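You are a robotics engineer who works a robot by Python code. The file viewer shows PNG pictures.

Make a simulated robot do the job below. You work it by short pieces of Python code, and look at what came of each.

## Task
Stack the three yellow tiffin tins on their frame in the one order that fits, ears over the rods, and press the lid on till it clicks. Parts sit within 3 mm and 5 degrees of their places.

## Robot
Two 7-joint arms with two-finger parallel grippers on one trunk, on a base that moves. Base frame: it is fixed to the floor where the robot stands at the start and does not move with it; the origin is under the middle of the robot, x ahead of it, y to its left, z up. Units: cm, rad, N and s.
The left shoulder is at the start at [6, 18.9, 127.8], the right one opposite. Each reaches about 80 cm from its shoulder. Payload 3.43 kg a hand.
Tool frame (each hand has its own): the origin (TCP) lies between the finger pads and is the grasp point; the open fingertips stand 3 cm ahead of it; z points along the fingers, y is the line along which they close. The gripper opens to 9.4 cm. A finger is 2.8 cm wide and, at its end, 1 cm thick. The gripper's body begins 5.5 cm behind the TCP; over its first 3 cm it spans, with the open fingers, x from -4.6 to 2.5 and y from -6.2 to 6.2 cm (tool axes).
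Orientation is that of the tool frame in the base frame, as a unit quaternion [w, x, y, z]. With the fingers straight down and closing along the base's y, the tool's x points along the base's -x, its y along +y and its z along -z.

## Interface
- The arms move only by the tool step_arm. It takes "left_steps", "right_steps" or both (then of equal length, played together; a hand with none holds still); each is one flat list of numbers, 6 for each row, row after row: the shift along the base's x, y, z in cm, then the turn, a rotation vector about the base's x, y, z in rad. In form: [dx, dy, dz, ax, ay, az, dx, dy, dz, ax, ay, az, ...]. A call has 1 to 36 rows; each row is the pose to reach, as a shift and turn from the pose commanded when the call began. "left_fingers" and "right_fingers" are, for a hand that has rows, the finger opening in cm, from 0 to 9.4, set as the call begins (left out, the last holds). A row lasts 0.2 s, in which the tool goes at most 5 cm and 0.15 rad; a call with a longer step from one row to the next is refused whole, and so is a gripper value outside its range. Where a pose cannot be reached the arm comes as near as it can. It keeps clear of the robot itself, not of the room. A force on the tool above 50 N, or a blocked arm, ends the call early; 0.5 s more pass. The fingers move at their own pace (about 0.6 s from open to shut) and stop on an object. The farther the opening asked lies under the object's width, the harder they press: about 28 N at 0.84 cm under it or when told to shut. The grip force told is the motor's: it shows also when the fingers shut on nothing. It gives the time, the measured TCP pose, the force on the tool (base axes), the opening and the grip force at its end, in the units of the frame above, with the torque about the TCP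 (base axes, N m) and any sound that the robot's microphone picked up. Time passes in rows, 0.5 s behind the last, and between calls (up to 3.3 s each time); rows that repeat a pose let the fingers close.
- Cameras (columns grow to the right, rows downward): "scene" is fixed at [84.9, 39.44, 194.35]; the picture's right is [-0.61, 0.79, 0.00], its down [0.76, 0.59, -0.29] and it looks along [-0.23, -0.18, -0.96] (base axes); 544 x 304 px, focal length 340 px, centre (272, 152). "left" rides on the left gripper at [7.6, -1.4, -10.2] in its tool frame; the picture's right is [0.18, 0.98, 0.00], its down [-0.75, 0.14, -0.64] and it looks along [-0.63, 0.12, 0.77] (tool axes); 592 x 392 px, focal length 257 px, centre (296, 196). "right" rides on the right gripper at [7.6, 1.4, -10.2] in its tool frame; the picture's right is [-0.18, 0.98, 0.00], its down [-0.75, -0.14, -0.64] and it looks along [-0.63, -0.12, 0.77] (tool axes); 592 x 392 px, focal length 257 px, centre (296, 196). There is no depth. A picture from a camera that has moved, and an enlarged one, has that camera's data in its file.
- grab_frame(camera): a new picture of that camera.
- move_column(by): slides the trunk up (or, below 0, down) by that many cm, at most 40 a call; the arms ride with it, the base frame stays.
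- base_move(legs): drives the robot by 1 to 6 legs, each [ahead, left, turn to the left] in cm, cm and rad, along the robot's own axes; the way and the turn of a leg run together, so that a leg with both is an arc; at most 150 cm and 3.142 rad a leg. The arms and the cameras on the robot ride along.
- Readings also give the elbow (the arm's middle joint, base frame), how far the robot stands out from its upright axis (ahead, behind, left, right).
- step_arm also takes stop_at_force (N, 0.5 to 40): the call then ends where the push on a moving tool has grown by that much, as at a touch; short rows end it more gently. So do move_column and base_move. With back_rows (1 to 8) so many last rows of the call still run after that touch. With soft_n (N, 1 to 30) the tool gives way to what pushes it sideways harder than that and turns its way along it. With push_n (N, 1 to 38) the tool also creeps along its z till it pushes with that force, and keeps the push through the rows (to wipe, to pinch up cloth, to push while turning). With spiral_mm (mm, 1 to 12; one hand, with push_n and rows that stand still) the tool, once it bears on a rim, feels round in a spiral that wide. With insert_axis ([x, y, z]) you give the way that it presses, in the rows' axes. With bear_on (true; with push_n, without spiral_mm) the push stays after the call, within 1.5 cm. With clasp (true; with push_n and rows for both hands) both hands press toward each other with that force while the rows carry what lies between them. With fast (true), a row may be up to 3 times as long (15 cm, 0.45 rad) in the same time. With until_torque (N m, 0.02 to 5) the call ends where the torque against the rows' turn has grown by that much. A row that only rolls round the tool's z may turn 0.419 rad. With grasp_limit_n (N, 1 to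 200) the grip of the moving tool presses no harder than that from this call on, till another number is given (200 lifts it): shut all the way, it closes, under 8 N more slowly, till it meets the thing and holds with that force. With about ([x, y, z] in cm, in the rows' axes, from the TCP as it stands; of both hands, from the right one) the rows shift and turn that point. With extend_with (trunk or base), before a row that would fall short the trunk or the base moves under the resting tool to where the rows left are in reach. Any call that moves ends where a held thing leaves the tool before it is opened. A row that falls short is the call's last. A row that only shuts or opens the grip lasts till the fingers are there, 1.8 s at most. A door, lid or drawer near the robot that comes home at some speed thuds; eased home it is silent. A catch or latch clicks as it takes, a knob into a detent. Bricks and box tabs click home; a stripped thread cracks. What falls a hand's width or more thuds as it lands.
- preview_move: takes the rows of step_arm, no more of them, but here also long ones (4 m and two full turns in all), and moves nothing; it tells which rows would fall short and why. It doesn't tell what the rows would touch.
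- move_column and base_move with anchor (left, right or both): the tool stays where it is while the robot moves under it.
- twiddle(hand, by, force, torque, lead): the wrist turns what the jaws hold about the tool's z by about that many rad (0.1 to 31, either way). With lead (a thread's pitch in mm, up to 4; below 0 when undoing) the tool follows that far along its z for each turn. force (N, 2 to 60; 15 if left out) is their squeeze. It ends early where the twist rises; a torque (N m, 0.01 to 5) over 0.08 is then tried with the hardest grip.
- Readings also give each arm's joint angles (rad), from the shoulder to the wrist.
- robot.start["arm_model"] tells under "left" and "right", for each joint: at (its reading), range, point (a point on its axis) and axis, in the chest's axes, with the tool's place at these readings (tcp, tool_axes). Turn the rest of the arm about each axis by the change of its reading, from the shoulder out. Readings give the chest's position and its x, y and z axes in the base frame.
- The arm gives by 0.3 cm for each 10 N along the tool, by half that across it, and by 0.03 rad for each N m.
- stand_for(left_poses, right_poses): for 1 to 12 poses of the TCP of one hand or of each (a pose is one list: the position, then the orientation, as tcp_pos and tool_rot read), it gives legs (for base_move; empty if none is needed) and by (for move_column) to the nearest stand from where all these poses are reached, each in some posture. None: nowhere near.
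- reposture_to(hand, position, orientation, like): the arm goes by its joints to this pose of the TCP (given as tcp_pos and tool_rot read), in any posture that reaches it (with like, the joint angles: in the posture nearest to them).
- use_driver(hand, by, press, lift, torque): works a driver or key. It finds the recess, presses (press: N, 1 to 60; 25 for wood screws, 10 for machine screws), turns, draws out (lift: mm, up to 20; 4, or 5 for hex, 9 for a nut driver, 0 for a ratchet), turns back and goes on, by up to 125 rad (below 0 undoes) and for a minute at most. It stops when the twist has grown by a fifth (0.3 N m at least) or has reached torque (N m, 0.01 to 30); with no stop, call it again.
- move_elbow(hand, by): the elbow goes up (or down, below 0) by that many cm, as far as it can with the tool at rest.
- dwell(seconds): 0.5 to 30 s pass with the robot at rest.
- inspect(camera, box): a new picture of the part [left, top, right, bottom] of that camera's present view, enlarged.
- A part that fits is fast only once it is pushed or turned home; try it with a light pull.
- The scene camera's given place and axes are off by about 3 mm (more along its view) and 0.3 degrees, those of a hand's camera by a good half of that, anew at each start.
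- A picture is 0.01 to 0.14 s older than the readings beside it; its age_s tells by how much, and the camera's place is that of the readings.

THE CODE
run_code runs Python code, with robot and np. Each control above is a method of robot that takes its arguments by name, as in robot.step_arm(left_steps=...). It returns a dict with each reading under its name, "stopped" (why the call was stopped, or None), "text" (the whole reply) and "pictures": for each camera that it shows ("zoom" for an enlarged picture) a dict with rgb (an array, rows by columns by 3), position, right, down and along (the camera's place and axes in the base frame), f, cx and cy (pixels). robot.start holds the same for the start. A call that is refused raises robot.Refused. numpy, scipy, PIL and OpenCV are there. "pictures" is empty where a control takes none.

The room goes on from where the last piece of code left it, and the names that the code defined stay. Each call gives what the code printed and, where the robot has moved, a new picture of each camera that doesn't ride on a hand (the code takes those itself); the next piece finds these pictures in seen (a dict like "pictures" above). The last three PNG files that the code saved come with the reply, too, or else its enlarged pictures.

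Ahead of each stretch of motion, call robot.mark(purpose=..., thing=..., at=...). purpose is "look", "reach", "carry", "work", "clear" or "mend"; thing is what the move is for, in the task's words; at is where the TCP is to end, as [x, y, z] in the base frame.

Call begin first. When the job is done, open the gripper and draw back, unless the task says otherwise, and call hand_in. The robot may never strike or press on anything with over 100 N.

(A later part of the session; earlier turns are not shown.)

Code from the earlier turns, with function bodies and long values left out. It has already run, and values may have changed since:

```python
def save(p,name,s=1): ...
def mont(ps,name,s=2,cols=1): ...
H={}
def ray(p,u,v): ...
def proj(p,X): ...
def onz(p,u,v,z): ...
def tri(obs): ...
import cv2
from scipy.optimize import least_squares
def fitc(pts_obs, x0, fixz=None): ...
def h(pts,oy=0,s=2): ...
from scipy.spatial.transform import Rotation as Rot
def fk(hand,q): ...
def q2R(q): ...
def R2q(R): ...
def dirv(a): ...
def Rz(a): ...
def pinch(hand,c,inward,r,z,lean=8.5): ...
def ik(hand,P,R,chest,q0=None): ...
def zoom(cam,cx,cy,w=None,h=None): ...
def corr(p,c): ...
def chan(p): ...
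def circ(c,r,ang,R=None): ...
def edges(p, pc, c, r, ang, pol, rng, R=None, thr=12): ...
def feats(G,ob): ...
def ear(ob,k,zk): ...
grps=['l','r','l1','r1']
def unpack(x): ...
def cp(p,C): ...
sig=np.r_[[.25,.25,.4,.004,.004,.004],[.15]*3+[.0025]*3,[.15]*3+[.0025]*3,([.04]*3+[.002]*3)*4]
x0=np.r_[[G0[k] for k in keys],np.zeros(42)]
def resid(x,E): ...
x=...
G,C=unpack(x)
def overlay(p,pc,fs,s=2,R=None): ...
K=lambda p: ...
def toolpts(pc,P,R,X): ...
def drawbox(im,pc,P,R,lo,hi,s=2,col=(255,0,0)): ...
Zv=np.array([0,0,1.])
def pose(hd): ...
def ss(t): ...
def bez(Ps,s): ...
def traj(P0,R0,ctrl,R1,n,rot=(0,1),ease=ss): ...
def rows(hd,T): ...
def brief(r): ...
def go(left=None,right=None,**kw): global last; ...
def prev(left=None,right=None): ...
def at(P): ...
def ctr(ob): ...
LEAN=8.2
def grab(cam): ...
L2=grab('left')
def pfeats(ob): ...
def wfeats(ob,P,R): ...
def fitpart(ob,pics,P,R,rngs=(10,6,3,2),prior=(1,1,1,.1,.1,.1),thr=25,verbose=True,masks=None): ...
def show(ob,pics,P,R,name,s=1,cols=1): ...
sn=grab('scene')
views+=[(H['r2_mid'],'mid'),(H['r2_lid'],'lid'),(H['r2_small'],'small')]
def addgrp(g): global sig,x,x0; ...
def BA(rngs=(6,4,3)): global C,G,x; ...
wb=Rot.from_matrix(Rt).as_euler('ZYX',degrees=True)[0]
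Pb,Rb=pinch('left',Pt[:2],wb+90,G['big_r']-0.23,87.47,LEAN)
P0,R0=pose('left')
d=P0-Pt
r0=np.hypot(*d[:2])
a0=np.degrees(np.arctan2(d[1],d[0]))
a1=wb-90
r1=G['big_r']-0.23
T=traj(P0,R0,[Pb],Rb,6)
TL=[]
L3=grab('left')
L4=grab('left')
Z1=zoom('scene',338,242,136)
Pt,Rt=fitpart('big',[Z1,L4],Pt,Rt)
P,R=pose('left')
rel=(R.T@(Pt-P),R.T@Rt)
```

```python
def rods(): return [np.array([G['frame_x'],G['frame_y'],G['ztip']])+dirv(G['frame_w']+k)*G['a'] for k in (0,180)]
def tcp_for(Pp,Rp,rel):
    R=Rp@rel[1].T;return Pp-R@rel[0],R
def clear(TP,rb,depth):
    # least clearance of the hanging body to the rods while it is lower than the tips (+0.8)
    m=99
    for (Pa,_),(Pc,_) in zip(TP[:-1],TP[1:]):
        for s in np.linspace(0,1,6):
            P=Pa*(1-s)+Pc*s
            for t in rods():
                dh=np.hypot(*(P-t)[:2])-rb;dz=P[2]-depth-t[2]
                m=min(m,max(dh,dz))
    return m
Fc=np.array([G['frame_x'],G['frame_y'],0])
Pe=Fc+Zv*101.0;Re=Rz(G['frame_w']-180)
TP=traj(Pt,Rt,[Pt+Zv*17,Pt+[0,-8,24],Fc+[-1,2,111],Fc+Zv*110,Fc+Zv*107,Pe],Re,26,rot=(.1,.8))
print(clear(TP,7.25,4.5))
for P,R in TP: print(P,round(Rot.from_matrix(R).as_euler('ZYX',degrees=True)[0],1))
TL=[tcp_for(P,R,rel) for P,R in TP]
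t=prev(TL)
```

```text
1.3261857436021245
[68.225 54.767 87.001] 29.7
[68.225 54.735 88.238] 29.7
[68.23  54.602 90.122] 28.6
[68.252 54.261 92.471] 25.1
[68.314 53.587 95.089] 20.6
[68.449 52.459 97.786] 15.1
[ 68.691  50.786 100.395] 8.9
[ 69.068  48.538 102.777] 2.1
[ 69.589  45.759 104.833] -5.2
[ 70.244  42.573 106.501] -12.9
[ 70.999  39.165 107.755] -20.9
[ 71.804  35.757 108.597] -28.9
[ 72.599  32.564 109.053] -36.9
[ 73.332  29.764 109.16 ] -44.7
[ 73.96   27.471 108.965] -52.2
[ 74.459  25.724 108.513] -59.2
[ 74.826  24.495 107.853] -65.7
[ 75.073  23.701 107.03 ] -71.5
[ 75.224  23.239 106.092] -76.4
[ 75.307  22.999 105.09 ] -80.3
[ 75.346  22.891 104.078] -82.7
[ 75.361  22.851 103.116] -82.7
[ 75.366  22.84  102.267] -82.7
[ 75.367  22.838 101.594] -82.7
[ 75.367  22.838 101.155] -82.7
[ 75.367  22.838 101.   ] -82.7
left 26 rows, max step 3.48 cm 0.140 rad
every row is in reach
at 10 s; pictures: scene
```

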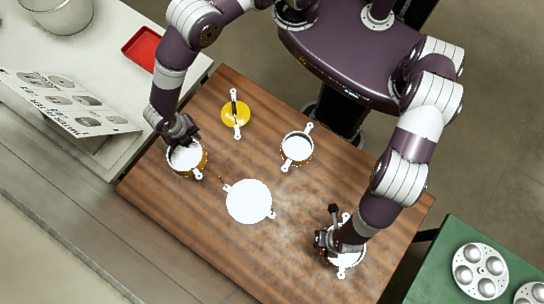

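```python
TP=traj(Pt,Rt,[Pt+Zv*16,Pt+[0,-8,22.5],Fc+[-1,2,109.5],Fc+Zv*109,Fc+Zv*106.5,Pe],Re,25,rot=(.1,.83))
print(clear(TP,7.25,4.5),max(P[2] for P,_ in TP))
TL=[tcp_for(P,R,rel) for P,R in TP]
robot.mark(purpose='carry',thing='largest yellow tiffin tin',at=at(tcp_for(Fc+Zv*86.95,Re,rel)[0]))
r=go(TL)
def zat(X,w=120,cam='scene',ref=None):
    u,v=proj(K(ref if ref is not None else sn),X);return zoom(cam,u,v,w)
L5=grab('left');P,R=pose('left');Pt,Rt=P+R@rel[0],R@rel[1];print('predicted',Pt,Rot.from_matrix(Rt).as_euler('ZYX',degrees=True))
Z1=zat(Pt,110)
Pt,Rt=fitpart('big',[Z1,L5],Pt,Rt)
print('centre in tool',R.T@(Pt-P))
show('big',[Z1,L5],Pt,Rt,'a.png')
```

```text
1.2354328712646492 108.0039117594628
left 25 rows, max step 3.60 cm 0.140 rad
t 15.8 stopped None
left_tcp_pos: [69.1, 22.09, 101.83]
left_tool_rot: [-0.045, 0.658, 0.75, -0.051]
left_contact_force: [-0.7, -0.9, -1.5]
left_moment: [-0.01, 0.07, -0.03]
left_finger_gap: 0.66
left_gripper_force: 28.1
right_tcp_pos: [72.82, -1.92, 96.18]
right_tool_rot: [-0.042, -0.593, 0.802, 0.058]
right_contact_force: [0.3, 0.1, -0.4]
right_moment: [0.01, 0.0, -0.04]
right_finger_gap: 3.42
right_gripper_force: 0.1
predicted [ 75.306  22.841 100.961] [-82.647   0.128  -0.067]
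big P [ 75.237  22.954 100.655] yaw/pitch/roll [-82.73   -0.433  -2.389] n [[94, 59, 30, 15, 25, 15], [9, 3, 0, 0, 0, 0]] med 0.16
centre in tool [0.057 6.3   0.323]
at 16 s; pictures: scene, a.png
```

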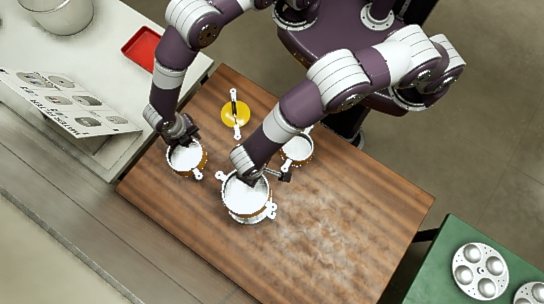

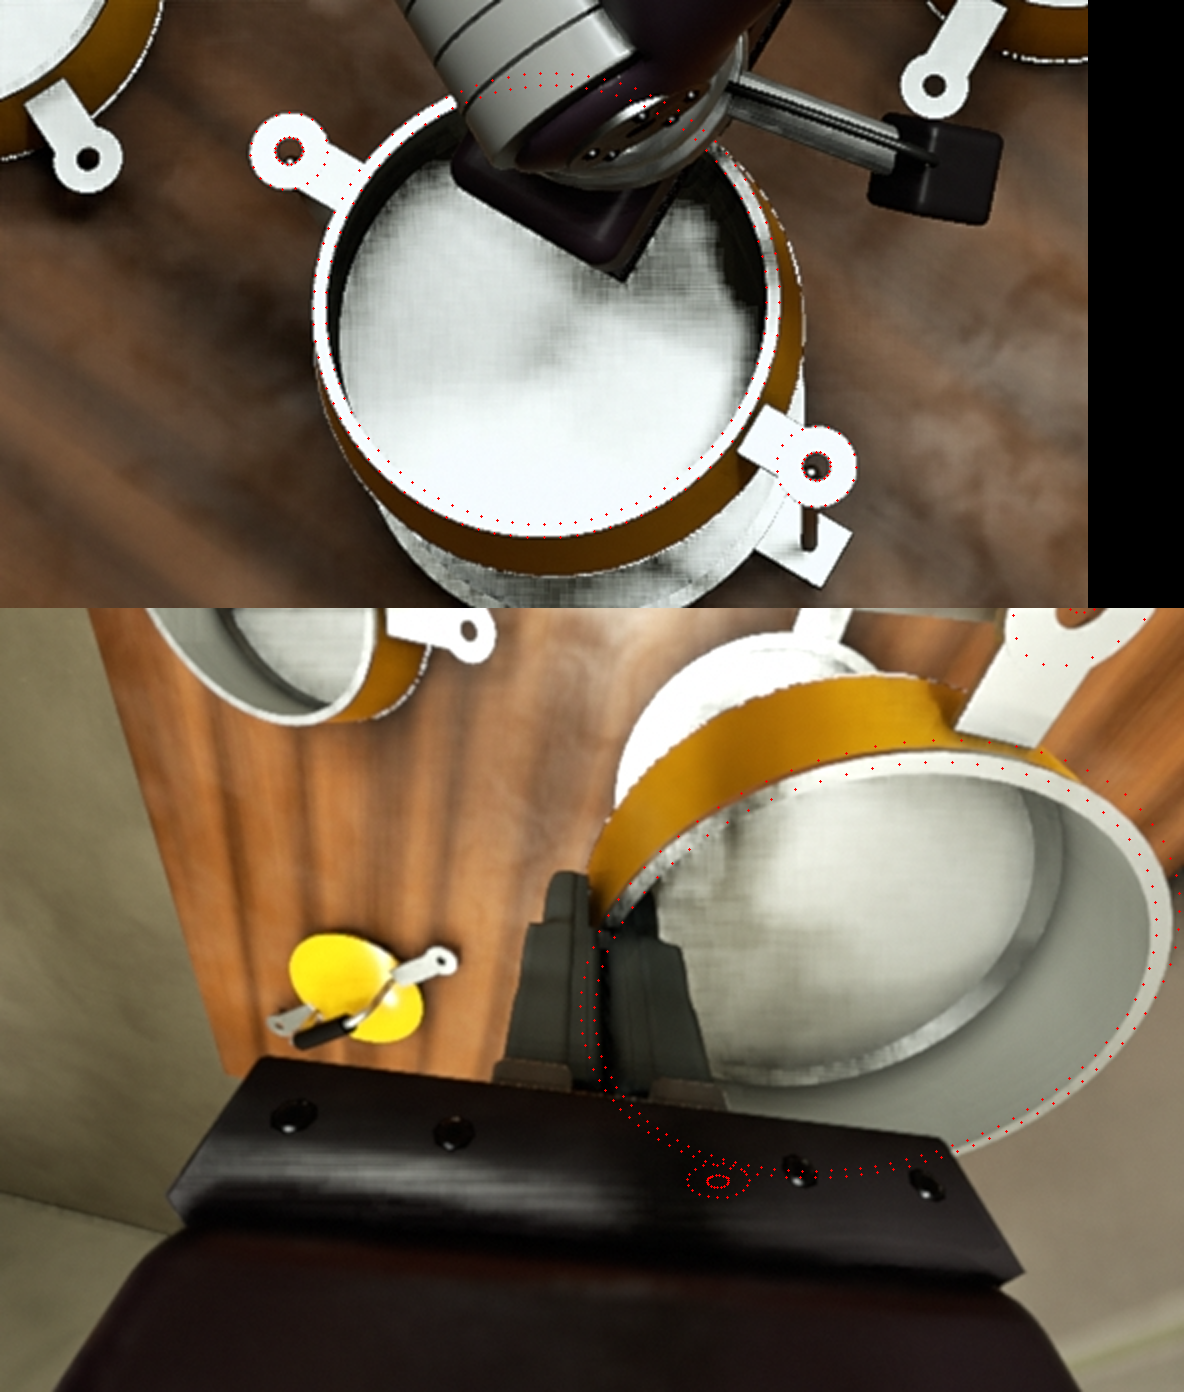

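```python
def eul(R): return Rot.from_matrix(R).as_euler('ZYX',degrees=True)
def camframe(p):
    pc=K(p);return np.array(pc['position']),np.stack([pc['right'],pc['down'],pc['along']],1)
P4,R4=fitpart('big',[L4],np.array([68.225,54.77,86.562]),Rz(29.73),prior=(.3,.3,.3,.03,.03,.03),thr=15)
P,R=pose('left')
P5,R5=fitpart('big',[L5],P+R@rel[0],R@rel[1],prior=(.3,.3,.3,.03,.03,.03),thr=15)
for p,Pp,Rp in ((L4,P4,R4),(L5,P5,R5)):
    o,B=camframe(p);print('in cam',B.T@(Pp-o),eul(B.T@Rp))
print('in tool',R.T@(P5-P))
Ps,Rs=fitpart('big',[Z1],P5,R5,prior=(1,1,.002,.0002,.0002,.1))
Ps2,Rs2=fitpart('big',[Z1],P5,R5)
show('big',[L5],P5,R5,'b.png')
tp=rods();print(tp)
Za=zat(Pt,90.7)
im=overlay(Za,K(Za),wfeats('big',Ps,Rs),R=Rs,s=3)['rgb']
for t in tp:
    u,v=proj(K(Za),t)*3;cv2.drawMarker(im,(int(u),int(v)),(0,255,0),cv2.MARKER_CROSS,7,1)
save({'rgb':im},'a.png')
```

```text
big P [68.204 54.841 86.451] yaw/pitch/roll [29.667 -0.014  0.245] n [[63, 49, 0, 0, 6, 6]] med 0.09
big P [ 75.274  22.754 100.571] yaw/pitch/roll [-82.812  -0.081  -0.726] n [[65, 46, 0, 0, 6, 6]] med 0.13
in cam [ 6.294  0.27  13.689] [103.918 -39.006 179.529]
in cam [ 6.3    0.176 13.801] [103.868 -39.036 178.287]
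in tool [-0.146  6.321  0.405]
big P [ 75.242  22.945 100.571] yaw/pitch/roll [-82.786  -0.082  -0.726] n [[94, 60, 30, 15, 25, 15]] med 0.26
big P [ 75.251  22.968 100.731] yaw/pitch/roll [-82.759  -0.266  -1.464] n [[94, 60, 30, 15, 25, 15]] med 0.15
[array([74.25 , 31.56 , 99.525]), array([76.485, 14.115, 99.525])]
at 16 s; pictures: b.png, a.png
```

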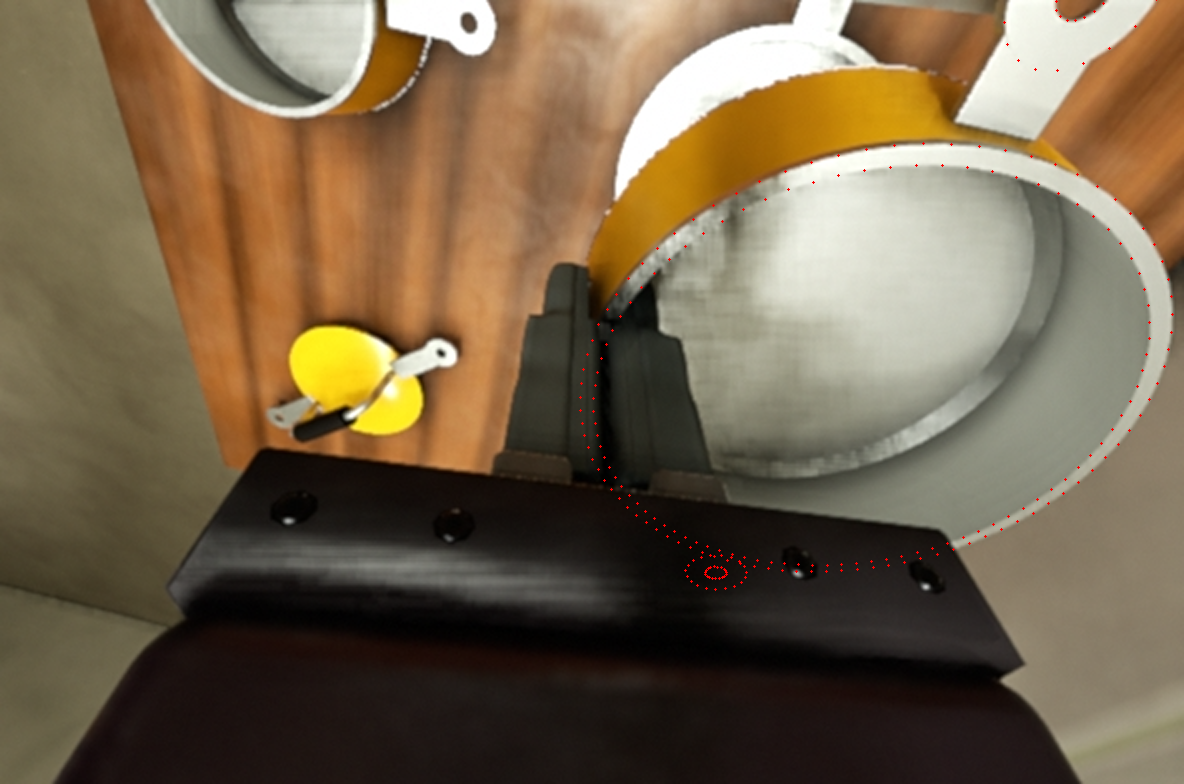

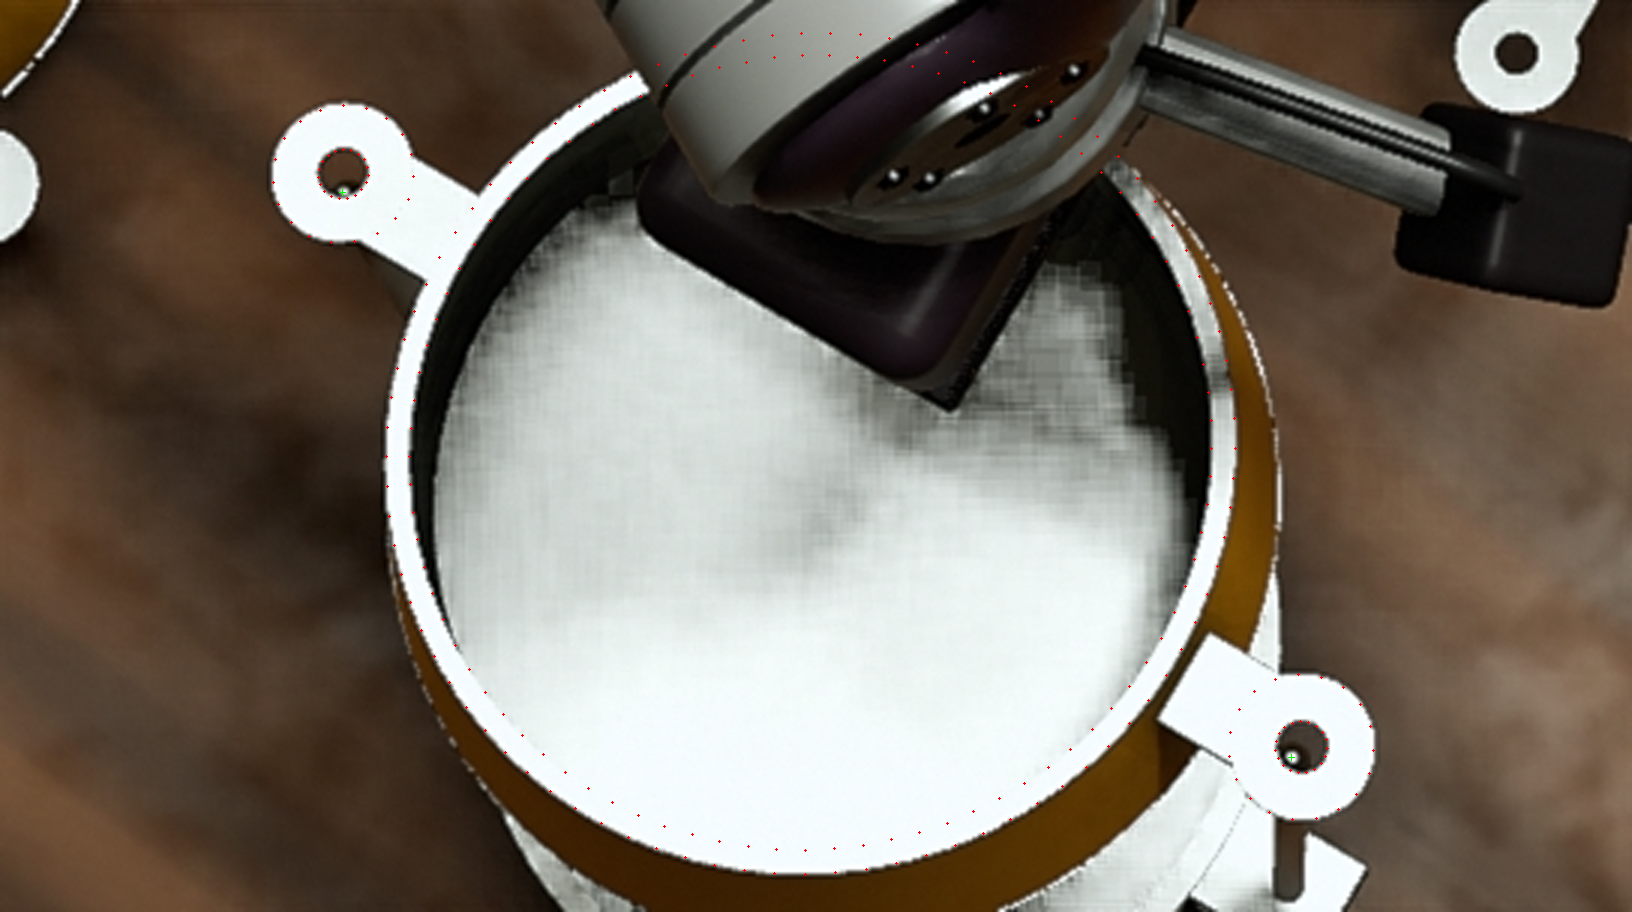

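```python
def lower(hd,Pp,Rp,Ptgt,Rtgt,first=0.5,step=1.0):
    P,R=pose(hd);rl=(R.T@(Pp-P),R.T@Rp)
    TP=[];rv=Rot.from_matrix(Rtgt@Rp.T).as_rotvec()
    for s,dz in ((.6,.3),(1,1)):
        Q=Pp+(Ptgt-Pp)*s;Q[2]=Pp[2]-first*dz;TP.append((Q,Rot.from_rotvec(rv*s).as_matrix()@Rp))
    z=Pp[2]-first;zs=[]
    while z>Ptgt[2]+1e-6:
        z=max(z-(step if z-Ptgt[2]>1.9 else .3),Ptgt[2]);zs.append(z)
    TP+=[(np.array([Ptgt[0],Ptgt[1],z]),Rtgt) for z in zs]
    return [tcp_for(a,b,rl) for a,b in TP],rl
Pp=np.array([75.25,22.96,100.72]);Rp=Rot.from_euler('ZYX',[-82.77,-0.15,-1.2],degrees=True).as_matrix()
TL,rel=lower('left',Pp,Rp,Fc+Zv*86.7,Re,first=0.4)
r=go(TL,stop_at_force=5)
def measure(hd,ob,rel,w=100):
    Lx=grab(hd);P,R=pose(hd);Pt,Rt=P+R@rel[0],R@rel[1];print('predicted',Pt,eul(Rt))
    Zx=zat(Pt,w)
    Ph,Rh=fitpart(ob,[Lx],Pt,Rt,prior=(.3,.3,.3,.03,.03,.03),thr=15)
    Ps,Rs=fitpart(ob,[Zx],Pt,Rt,prior=(.3,.3,.1,.01,.01,.03))
    im=overlay(Zx,K(Zx),wfeats(ob,Ps,Rs),R=Rs,s=2.5)['rgb']
    for t in rods():
        u,v=proj(K(Zx),t)*2.5;cv2.drawMarker(im,(int(u),int(v)),(0,255,0),cv2.MARKER_CROSS,5,1)
    save({'rgb':im},'a.png');show(ob,[Lx],Ph,Rh,'b.png')
    return Ph,Rh,Ps,Rs
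M=measure('left','big',rel)
```

```text
left 20 rows, max step 1.00 cm 0.013 rad
t 22.4 stopped None
left_tcp_pos: [69.24, 21.98, 87.92]
left_tool_rot: [-0.038, 0.659, 0.75, -0.044]
left_contact_force: [0.2, 0.2, 4.6]
left_moment: [0.0, 0.15, -0.02]
left_finger_gap: 0.66
left_gripper_force: 27.9
right_tcp_pos: [72.8, -1.92, 96.19]
right_tool_rot: [-0.042, -0.593, 0.802, 0.058]
right_contact_force: [0.4, 0.0, 0.0]
right_moment: [0.01, 0.0, -0.01]
right_finger_gap: 3.42
right_gripper_force: 0.1
predicted [75.412 22.843 86.933] [-82.855  -0.224  -0.065]
big P [75.469 22.749 86.835] yaw/pitch/roll [-82.795  -0.086   0.423] n [[65, 36, 0, 0, 5, 5]] med 0.12
big P [75.401 22.878 86.933] yaw/pitch/roll [-82.752  -0.258  -0.611] n [[89, 59, 27, 8, 18, 7]] med 0.14
at 22 s; pictures: scene, a.png, b.png
```

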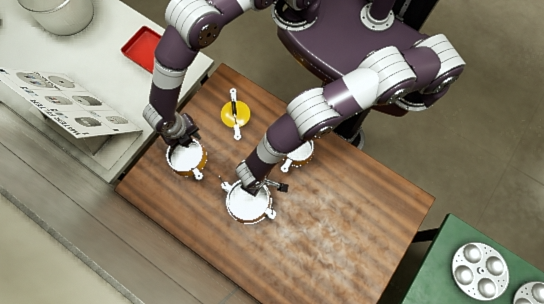

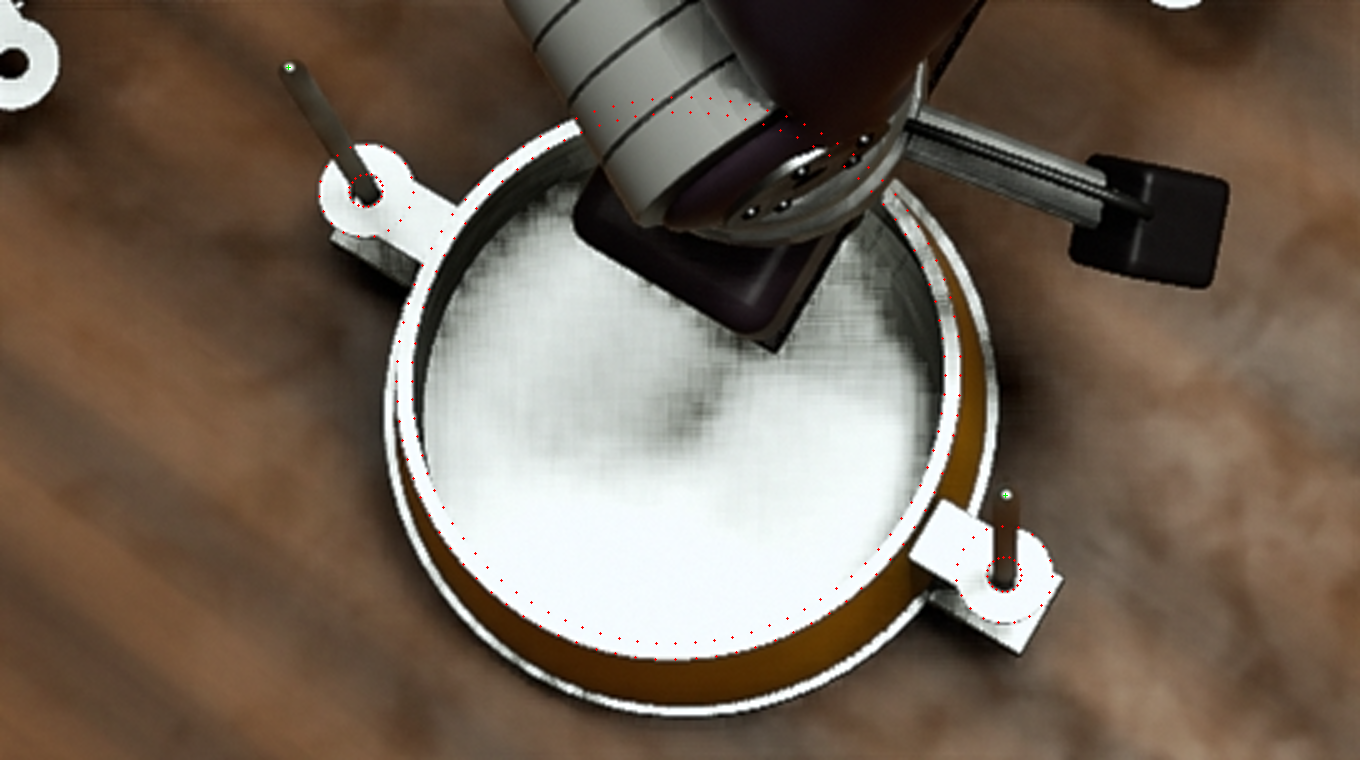

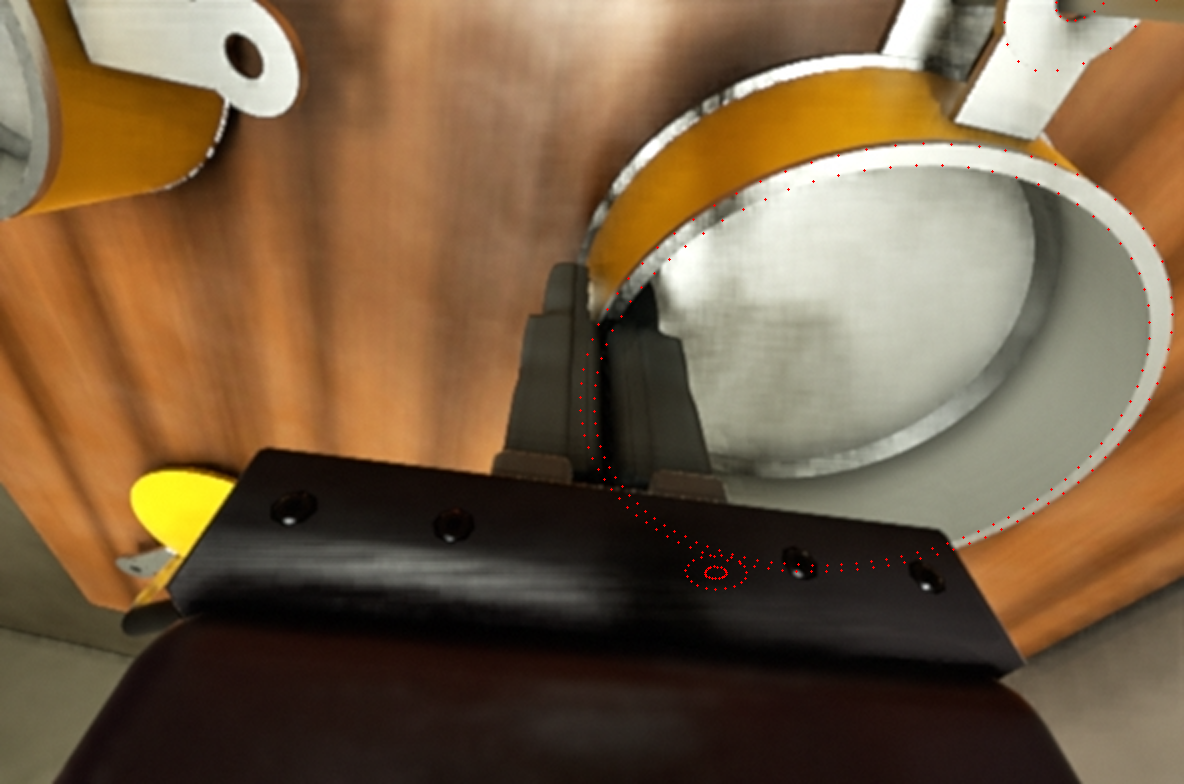

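```python
Ps_,Rs_=pinch('left',ctr('small'),G['small_w']+90,G['small_r']-0.27,87.45,LEAN)
P0,R0=pose('left');Pwl=np.array([54,40,101.])
TL=traj(P0,R0,[P0-R0[:,2]*9,P0-R0[:,2]*12+[-2,0,0],P0+[-13,4,14],Pwl],Rs_,20,rot=(.25,1))
for P,R in TL: print(P,round(np.degrees(np.arctan2(R[1,0],R[0,0])),0))
t=prev(TL)
if 'every row is in reach' in t:
    robot.mark(purpose='clear',thing='largest yellow tiffin tin',at=at(Pwl))
    r=go([pose('left')],left_fingers=3.4)
    r=go(TL)
    Zx=zat(Fc+Zv*87,100);Pbig,Rbig=fitpart('big',[Zx],Fc+Zv*86.95,Re,prior=(.3,.3,.3,.02,.02,.03))
    Rx=grab('right');Zm=zat(np.r_[ctr('mid'),86.5],110)
    Pq,Rq=fitpart('mid',[Zm],np.r_[ctr('mid'),G['ze']],Rz(G['mid_w']),prior=(.3,.3,.002,.0002,.0002,.03))
    Pq2,Rq2=fitpart('mid',[Rx],np.r_[ctr('mid'),G['ze']],Rz(G['mid_w']),prior=(.3,.3,.3,.02,.02,.03))
    show('big',[Zx],Pbig,Rbig,'a.png');show('mid',[Zm,Rx],Pq,Rq,'b.png')
```

```text
[69.269 21.984 88.177] 97.0
[69.343 21.996 88.894] 97.0
[69.425 22.016 89.965] 97.0
[69.463 22.051 91.274] 97.0
[69.387 22.116 92.707] 97.0
[69.12  22.238 94.164] 100.0
[68.588 22.457 95.564] 105.0
[67.739 22.823 96.849] 110.0
[66.555 23.391 97.982] 117.0
[65.064 24.214 98.942] 124.0
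[63.339 25.332 99.721] 131.0
[ 61.496  26.766 100.321] 139.0
[ 59.669  28.502 100.75 ] 146.0
[ 57.996  30.491 101.024] 154.0
[ 56.584  32.636 101.163] 162.0
[ 55.499  34.802 101.197] 169.0
[ 54.751  36.813 101.159] 175.0
[ 54.297  38.477 101.089] -180.0
[ 54.068  39.597 101.026] -175.0
[ 54.  40. 101.] -172.0
left 20 rows, max step 2.61 cm 0.137 rad
every row is in reach
left 1 rows, max step 0.00 cm 0.000 rad
t 23.4 stopped None
left_tcp_pos: [69.23, 21.87, 87.99]
left_tool_rot: [-0.041, 0.658, 0.75, -0.045]
left_contact_force: [-0.3, -0.3, -0.2]
left_mean force: [0.21, -0.19, -0.05]
left_moment: [0.04, -0.03, -0.02]
left_finger_gap: 3.37
left_gripper_force: 0.0
right_tcp_pos: [72.82, -1.92, 96.18]
right_tool_rot: [-0.042, -0.593, 0.802, 0.058]
right_contact_force: [-0.8, 0.1, 0.1]
right_mean force: [0.09, -0.11, 0.08]
right_moment: [0.03, 0.02, -0.01]
right_finger_gap: 3.42
right_gripper_force: 0.1
left 20 rows, max step 2.61 cm 0.137 rad
t 28.4 stopped None
left_tcp_pos: [53.91, 40.11, 100.61]
left_tool_rot: [0.005, -0.067, 0.995, -0.069]
left_contact_force: [-0.5, 0.6, -0.4]
left_moment: [0.0, 0.01, 0.0]
left_finger_gap: 3.37
left_gripper_force: 0.1
right_tcp_pos: [72.8, -1.99, 96.28]
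right_tool_rot: [-0.042, -0.593, 0.802, 0.058]
right_contact_force: [0.1, 0.2, 0.0]
right_moment: [0.0, -0.03, 0.05]
right_finger_gap: 3.42
right_gripper_force: 0.1
big P [75.42  22.873 86.883] yaw/pitch/roll [-82.703  -0.491  -0.576] n [[105, 69, 27, 9, 19, 7]] med 0.18
mid P [76.781 -3.02  86.562] yaw/pitch/roll [73.012  0.    -0.   ] n [[92, 43, 30, 15, 0, 0]] med 0.16
mid P [76.881 -3.154 86.537] yaw/pitch/roll [73.017 -0.094 -0.071] n [[104, 89, 0, 0, 2, 0]] med 0.11
at 28 s; pictures: scene, a.png, b.png
```

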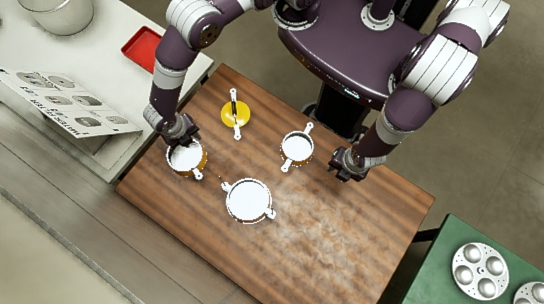

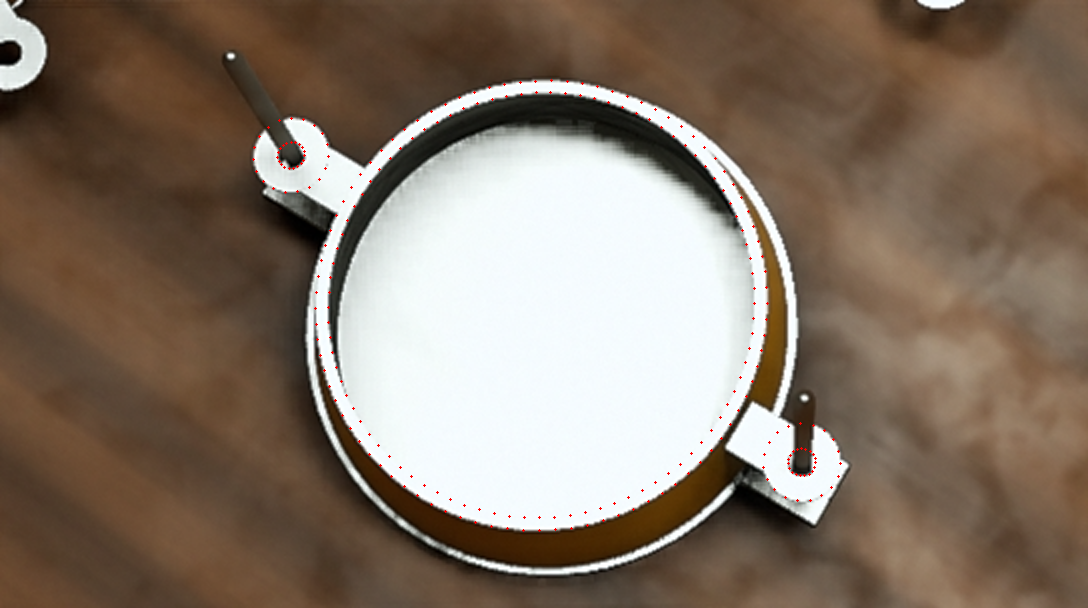

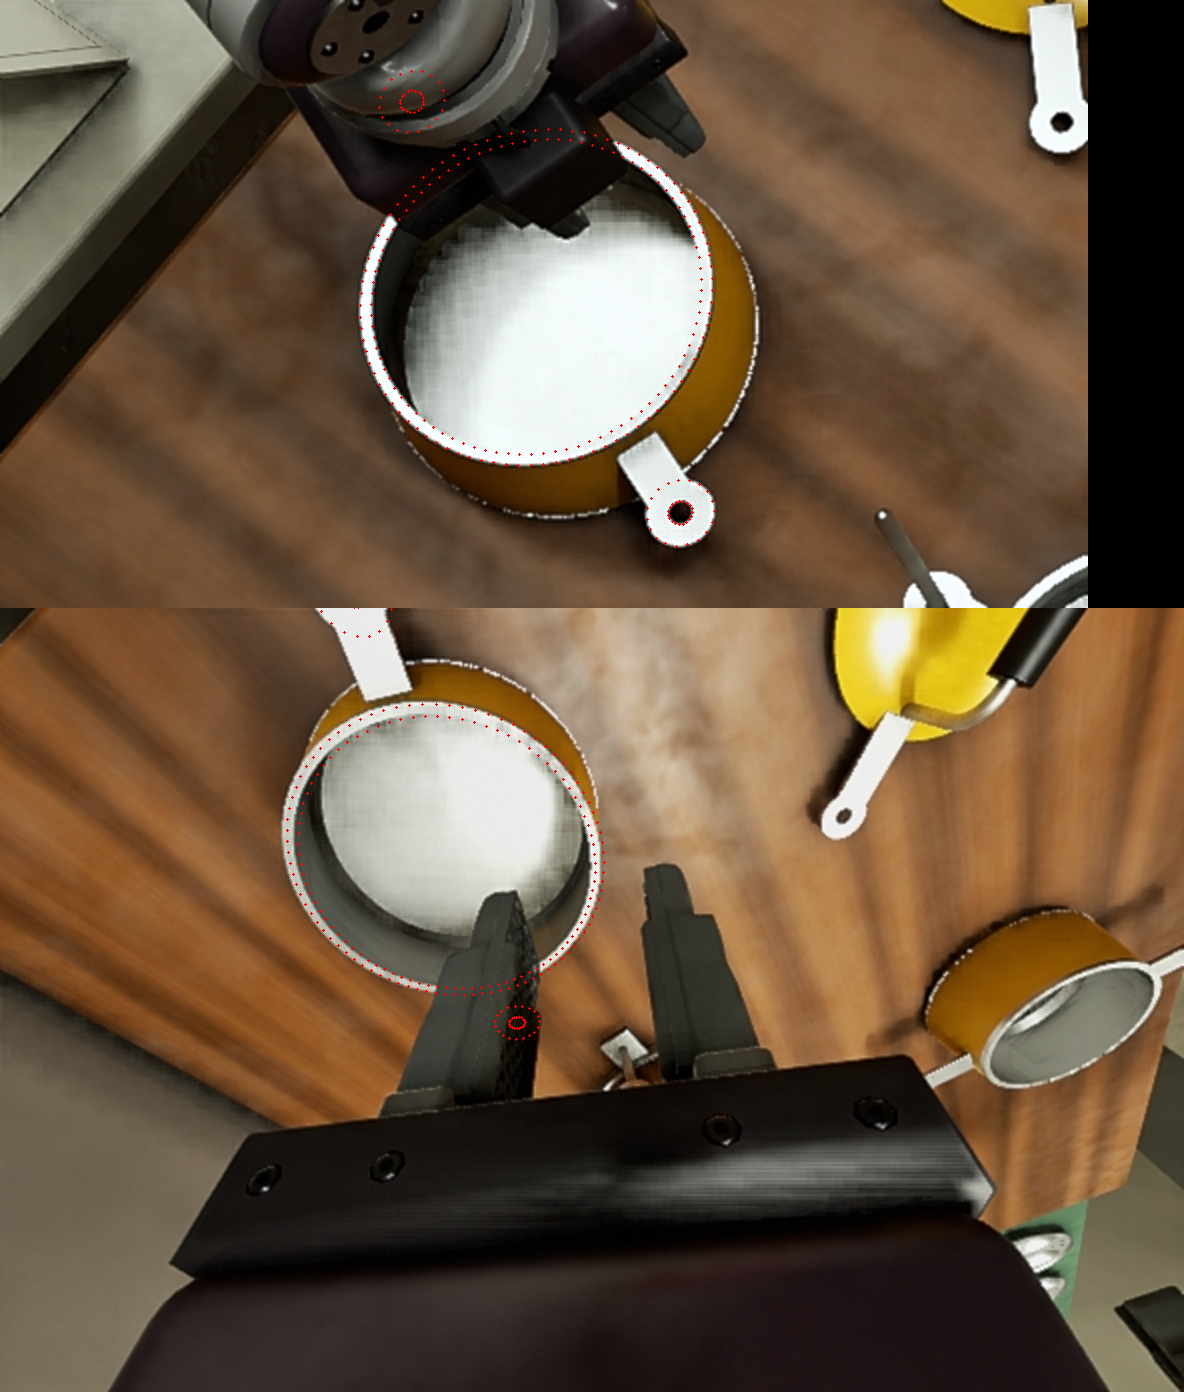

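```python
Pm,Rm=pinch('right',(76.83,-3.09),73.0-90,G['mid_r']-0.27,87.45,LEAN)
P0,R0=pose('right');TR=traj(P0,R0,[Pm-Rm[:,2]*5,Pm],Rm,6)
robot.mark(purpose='reach',thing='middle yellow tiffin tin',at=at(Pm))
r=go(right=TR)
Rx=grab('right')
Pq2,Rq2=fitpart('mid',[Rx],Pq,Rq,prior=(.3,.3,.3,.02,.02,.03),thr=15)
P,R=pose('right');print('centre in tool',R.T@(Pq2-P),'wanted',Rm.T@(np.array([76.83,-3.09,G['ze']])-Pm))
show('mid',[Rx],Pq2,Rq2,'b.png')
```

```text
right 6 rows, max step 2.21 cm 0.000 rad
t 30.0 stopped None
left_tcp_pos: [53.92, 40.11, 100.63]
left_tool_rot: [0.005, -0.067, 0.995, -0.069]
left_contact_force: [0.2, 0.0, 0.1]
left_moment: [0.01, -0.03, -0.01]
left_finger_gap: 3.37
left_gripper_force: 0.2
right_tcp_pos: [71.5, -1.59, 87.23]
right_tool_rot: [-0.042, -0.593, 0.802, 0.058]
right_contact_force: [-0.1, 0.6, 0.0]
right_moment: [-0.02, -0.01, 0.0]
right_finger_gap: 3.42
right_gripper_force: 0.0
mid P [76.796 -3.129 86.558] yaw/pitch/roll [72.941  0.028 -0.065] n [[84, 69, 0, 0, 7, 6]] med 0.15
centre in tool [-0.081 -5.554 -0.122] wanted [-0.    -5.638  0.085]
at 30 s; pictures: scene, b.png
```

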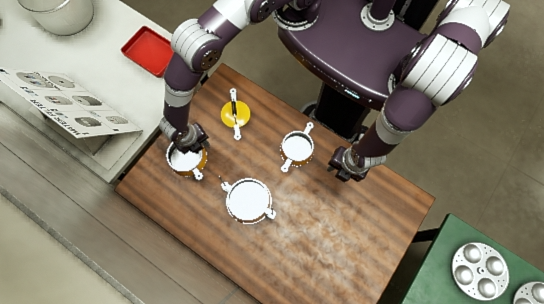

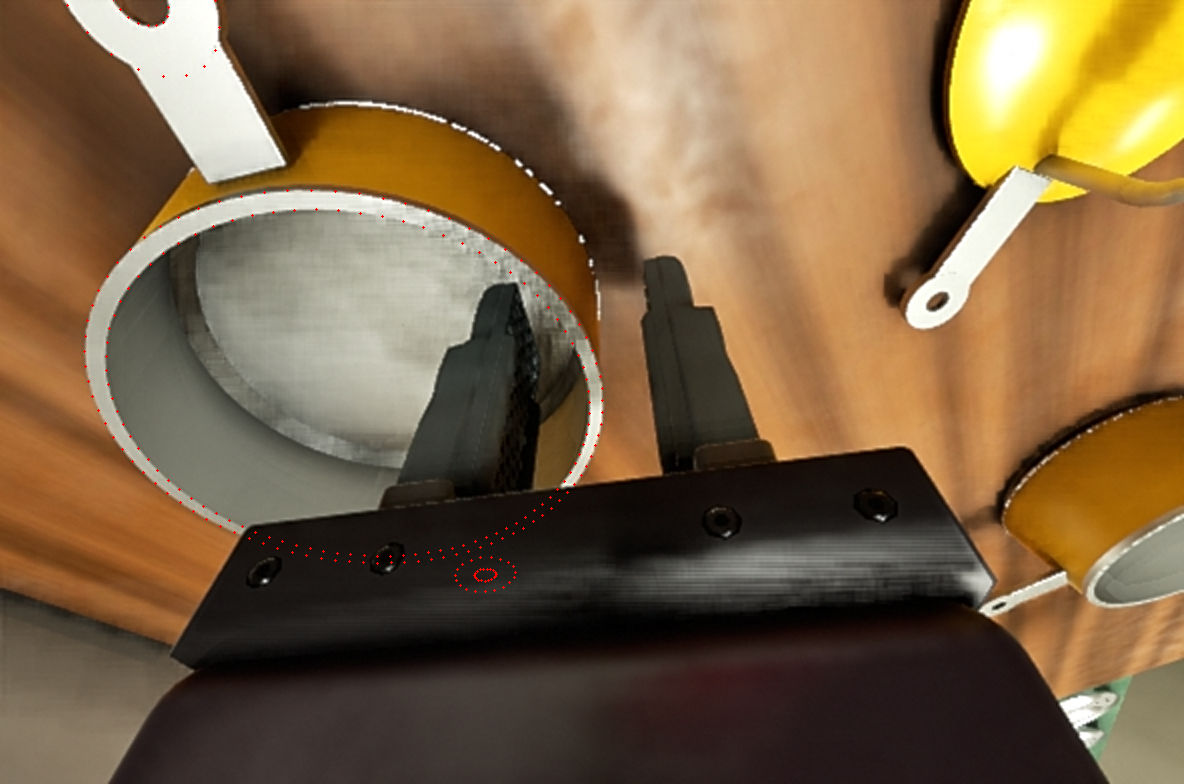

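```python
r=go(right=[pose('right')],right_fingers=0)
Rx=grab('right');Rm0=Rx
Pt,Rt=fitpart('mid',[Rx],Pq2,Rq2,prior=(.3,.3,.3,.02,.02,.03),thr=15)
Zm=zat(np.r_[ctr('mid'),86.5],110)
Pq,Rq=fitpart('mid',[Zm],Pq,Rq,prior=(.3,.3,.002,.0002,.0002,.03))
P,R=pose('right');rel=(R.T@((Pt+Pq)/2-P),R.T@Rt);print(rel[0])
Pt=(Pt+Pq)/2
def earclear(TP):
    m=99
    for (Pa,Ra),(Pc,Rc) in zip(TP[:-4],TP[1:-3]):
        for s in np.linspace(0,1,6):
            for e in (-8.8,-7,7,8.8):
                P=(Pa+Ra[:,0]*e)*(1-s)+(Pc+Rc[:,0]*e)*s
                for t in rods(): m=min(m,max(np.hypot(*(P-t)[:2])-1.35,P[2]-.3-t[2]))
    return m
Re=Rz(G['frame_w'])
droop=Rot.from_rotvec(-dirv(G['frame_w'])*np.radians(1.2)).as_matrix()   # far side lifted against the sag
Pe=Fc+Zv*101.0
TP=traj(Pt,Rt,[Pt+Zv*16,Pt+[0,0,25],Fc+[0,-6,110],Fc+Zv*109,Fc+Zv*106,Pe],droop@Re,21,rot=(.1,.75))
print(clear(TP,6.55,4.5),earclear(TP))
for P,R in TP: print(P,eul(R))
TR=[tcp_for(P,R,rel) for P,R in TP]
t=prev(right=TR)
```

```text
right 1 rows, max step 0.00 cm 0.000 rad
t 30.6 stopped None
left_tcp_pos: [53.92, 40.12, 100.62]
left_tool_rot: [0.005, -0.067, 0.995, -0.069]
left_contact_force: [-0.1, -0.8, 0.3]
left_mean force: [-0.11, -0.22, -0.13]
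left_moment: [0.0, 0.01, -0.02]
left_finger_gap: 3.37
left_gripper_force: 0.0
right_tcp_pos: [71.57, -1.44, 87.43]
right_tool_rot: [-0.043, -0.593, 0.802, 0.059]
right_contact_force: [-0.2, 0.1, -0.3]
right_mean force: [-0.27, -0.43, 0.16]
right_moment: [0.04, -0.01, 0.02]
right_finger_gap: 0.66
right_gripper_force: 28.0
mid P [76.805 -3.064 86.551] yaw/pitch/roll [72.896  0.006 -0.228] n [[63, 56, 0, 0, 6, 6]] med 0.15
mid P [76.766 -3.015 86.562] yaw/pitch/roll [72.865  0.     0.   ] n [[79, 35, 30, 15, 0, 0]] med 0.18
[ 0.001 -5.524  0.07 ]
1.5535398485800158 2.745427594665742
[76.786 -3.039 87.184] [72.896  0.006 -0.228]
[76.785 -3.033 88.933] [72.896  0.006 -0.228]
[76.781 -2.979 91.542] [73.723 -0.001 -0.261]
[76.766 -2.759 94.686] [75.027 -0.011 -0.312]
[76.726 -2.179 98.016] [76.672 -0.022 -0.377]
[ 76.648  -1.018 101.198] [78.588 -0.033 -0.453]
[ 76.524   0.881 103.957] [80.707 -0.041 -0.538]
[ 76.356   3.533 106.11 ] [82.958 -0.047 -0.628]
[ 76.158   6.777 107.578] [85.273 -0.049 -0.721]
[ 75.953  10.309 108.378] [87.583 -0.047 -0.814]
[ 75.764  13.76  108.59 ] [89.818 -0.042 -0.903]
[ 75.609  16.795 108.327] [91.911 -0.034 -0.987]
[ 75.498  19.193 107.706] [93.791 -0.025 -1.061]
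[ 75.428  20.883 106.834] [95.389 -0.015 -1.125]
[ 75.391  21.931 105.801] [96.636 -0.005 -1.174]
[ 75.374  22.489 104.689] [97.301  0.    -1.2  ]
[ 75.369  22.734 103.582] [97.301  0.    -1.2  ]
[ 75.367  22.817 102.57 ] [97.301  0.    -1.2  ]
[ 75.367  22.836 101.745] [97.301  0.    -1.2  ]
[ 75.367  22.838 101.196] [97.301  0.    -1.2  ]
[ 75.367  22.838 101.   ] [97.301  0.    -1.2  ]
right 21 rows, max step 3.41 cm 0.040 rad
every row is in reach
at 31 s; pictures: scene, 083_zoom.png
```

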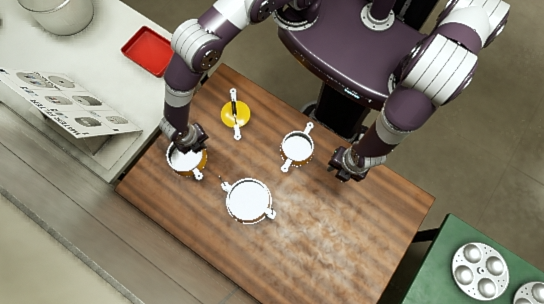

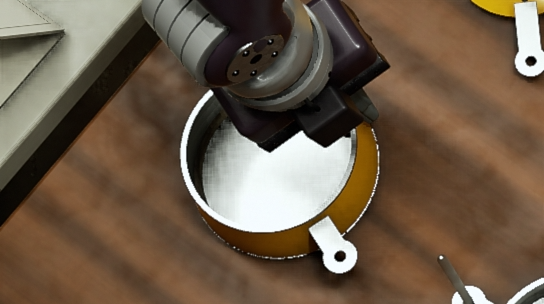

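```python
robot.mark(purpose='carry',thing='middle yellow tiffin tin',at=at(tcp_for(Fc+Zv*91.75,Re,rel)[0]))
r=go(right=TR)
M=measure('right','mid',rel,95)
print('target',Fc,G['frame_w'])
```

```text
right 21 rows, max step 3.41 cm 0.040 rad
t 35.9 stopped None
left_tcp_pos: [54.03, 40.11, 100.63]
left_tool_rot: [0.005, -0.067, 0.995, -0.07]
left_contact_force: [0.5, 0.1, -0.4]
left_moment: [0.01, 0.05, 0.01]
left_finger_gap: 3.37
left_gripper_force: 0.1
right_tcp_pos: [69.77, 22.11, 101.6]
right_tool_rot: [0.048, 0.749, -0.659, -0.043]
right_contact_force: [0.9, 0.5, -1.7]
right_moment: [-0.01, 0.09, 0.01]
right_finger_gap: 0.67
right_gripper_force: 27.9
predicted [ 75.195  22.806 100.82 ] [97.252 -0.004 -1.209]
mid P [ 75.459  22.909 100.888] yaw/pitch/roll [97.2    0.002  0.243] n [[59, 53, 0, 0, 6, 6]] med 0.2
mid P [ 75.191  22.858 100.822] yaw/pitch/roll [97.278  0.019  0.834] n [[75, 52, 26, 15, 30, 15]] med 0.13
target [75.367 22.838  0.   ] 97.30056115062956
at 36 s; pictures: scene, a.png, b.png
```

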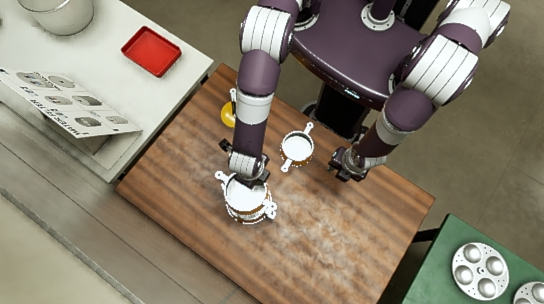

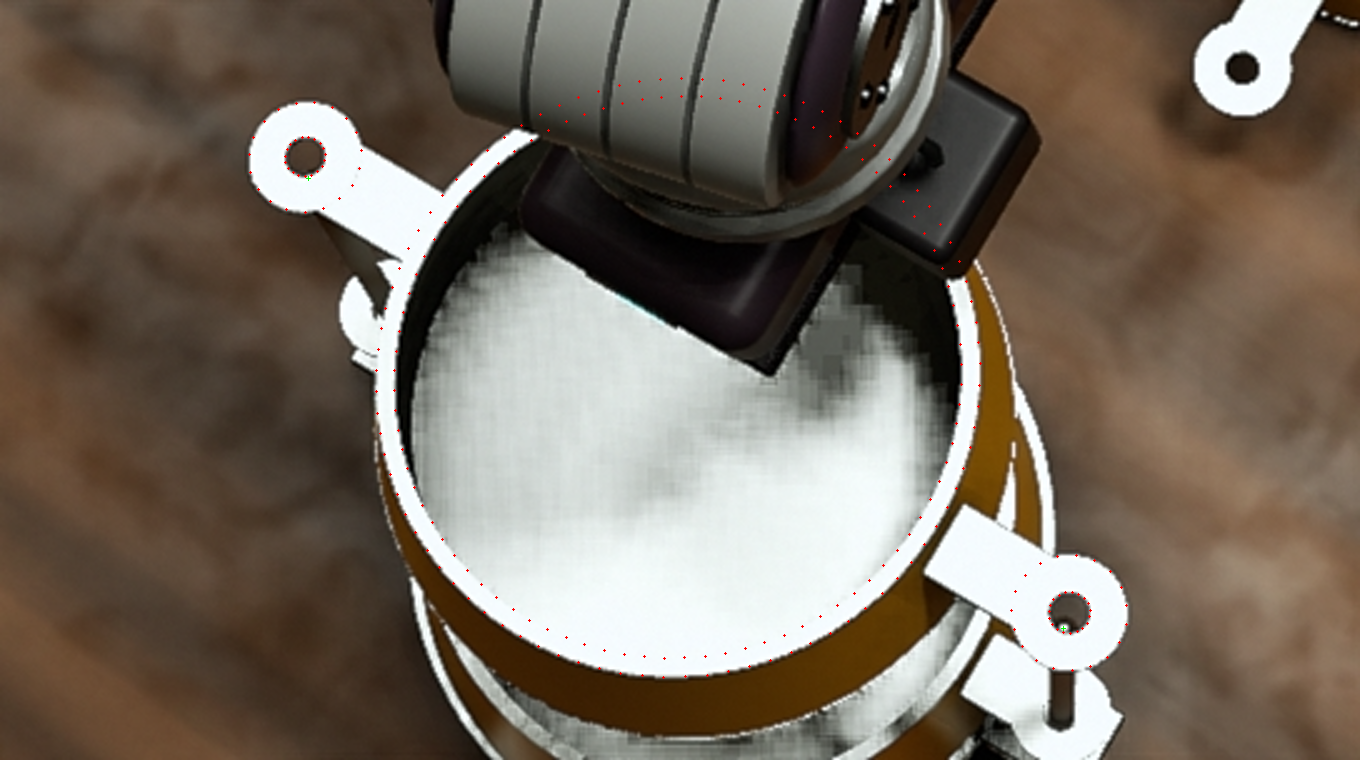

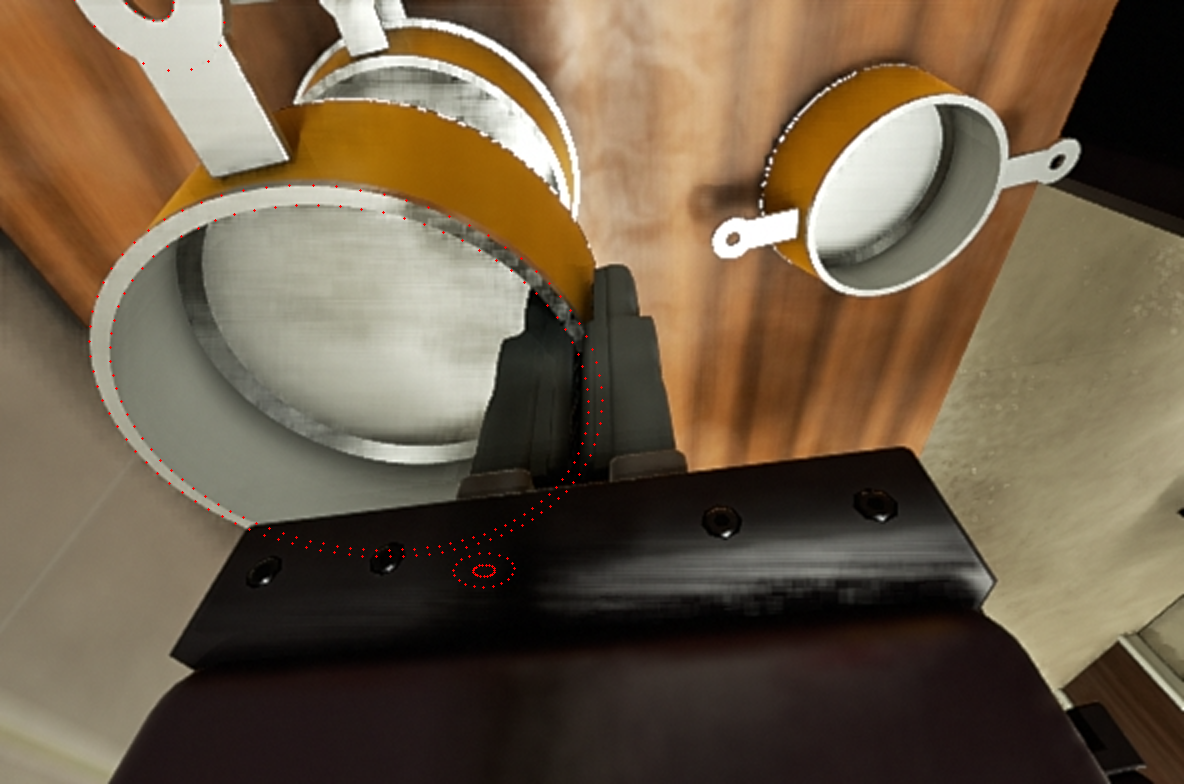

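```python
Pp=M[2].copy();Rp=Rot.from_euler('ZYX',[97.27,0,0.25],degrees=True).as_matrix()
TR,rel=lower('right',Pp,Rp,Fc+[.01,.01,91.5],Re,first=0.4)
r=go(right=TR,stop_at_force=5)
M=measure('right','mid',rel,100)
```

```text
right 14 rows, max step 1.00 cm 0.003 rad
t 40.8 stopped stopped in row 14 (right hand): the force on the tool changed by as much as was asked; the commanded pose now lies on the row's line, as far along as the tool got
left_tcp_pos: [54.03, 40.12, 100.63]
left_tool_rot: [0.005, -0.067, 0.995, -0.07]
left_contact_force: [0.8, -0.1, 0.0]
left_moment: [-0.04, -0.01, 0.01]
left_finger_gap: 3.37
left_gripper_force: 0.1
right_tcp_pos: [69.97, 21.97, 92.52]
right_tool_rot: [0.046, 0.75, -0.658, -0.04]
right_contact_force: [0.2, -0.5, 0.3]
right_moment: [0.01, 0.04, 0.01]
right_finger_gap: 0.67
right_gripper_force: 28.0
stopped in row 14 (right hand): the force on the tool changed by as much as was asked; the commanded pose now lies on the row's line, as far along as the tool got
predicted [75.394 22.733 91.78 ] [97.438  0.096 -0.149]
mid P [75.404 22.764 91.67 ] yaw/pitch/roll [97.344 -0.112 -0.228] n [[58, 52, 0, 0, 5, 4]] med 0.19
mid P [75.411 22.782 91.756] yaw/pitch/roll [97.34   0.261  0.67 ] n [[78, 45, 21, 8, 27, 12]] med 0.15
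at 41 s; pictures: scene, a.png, b.png
```

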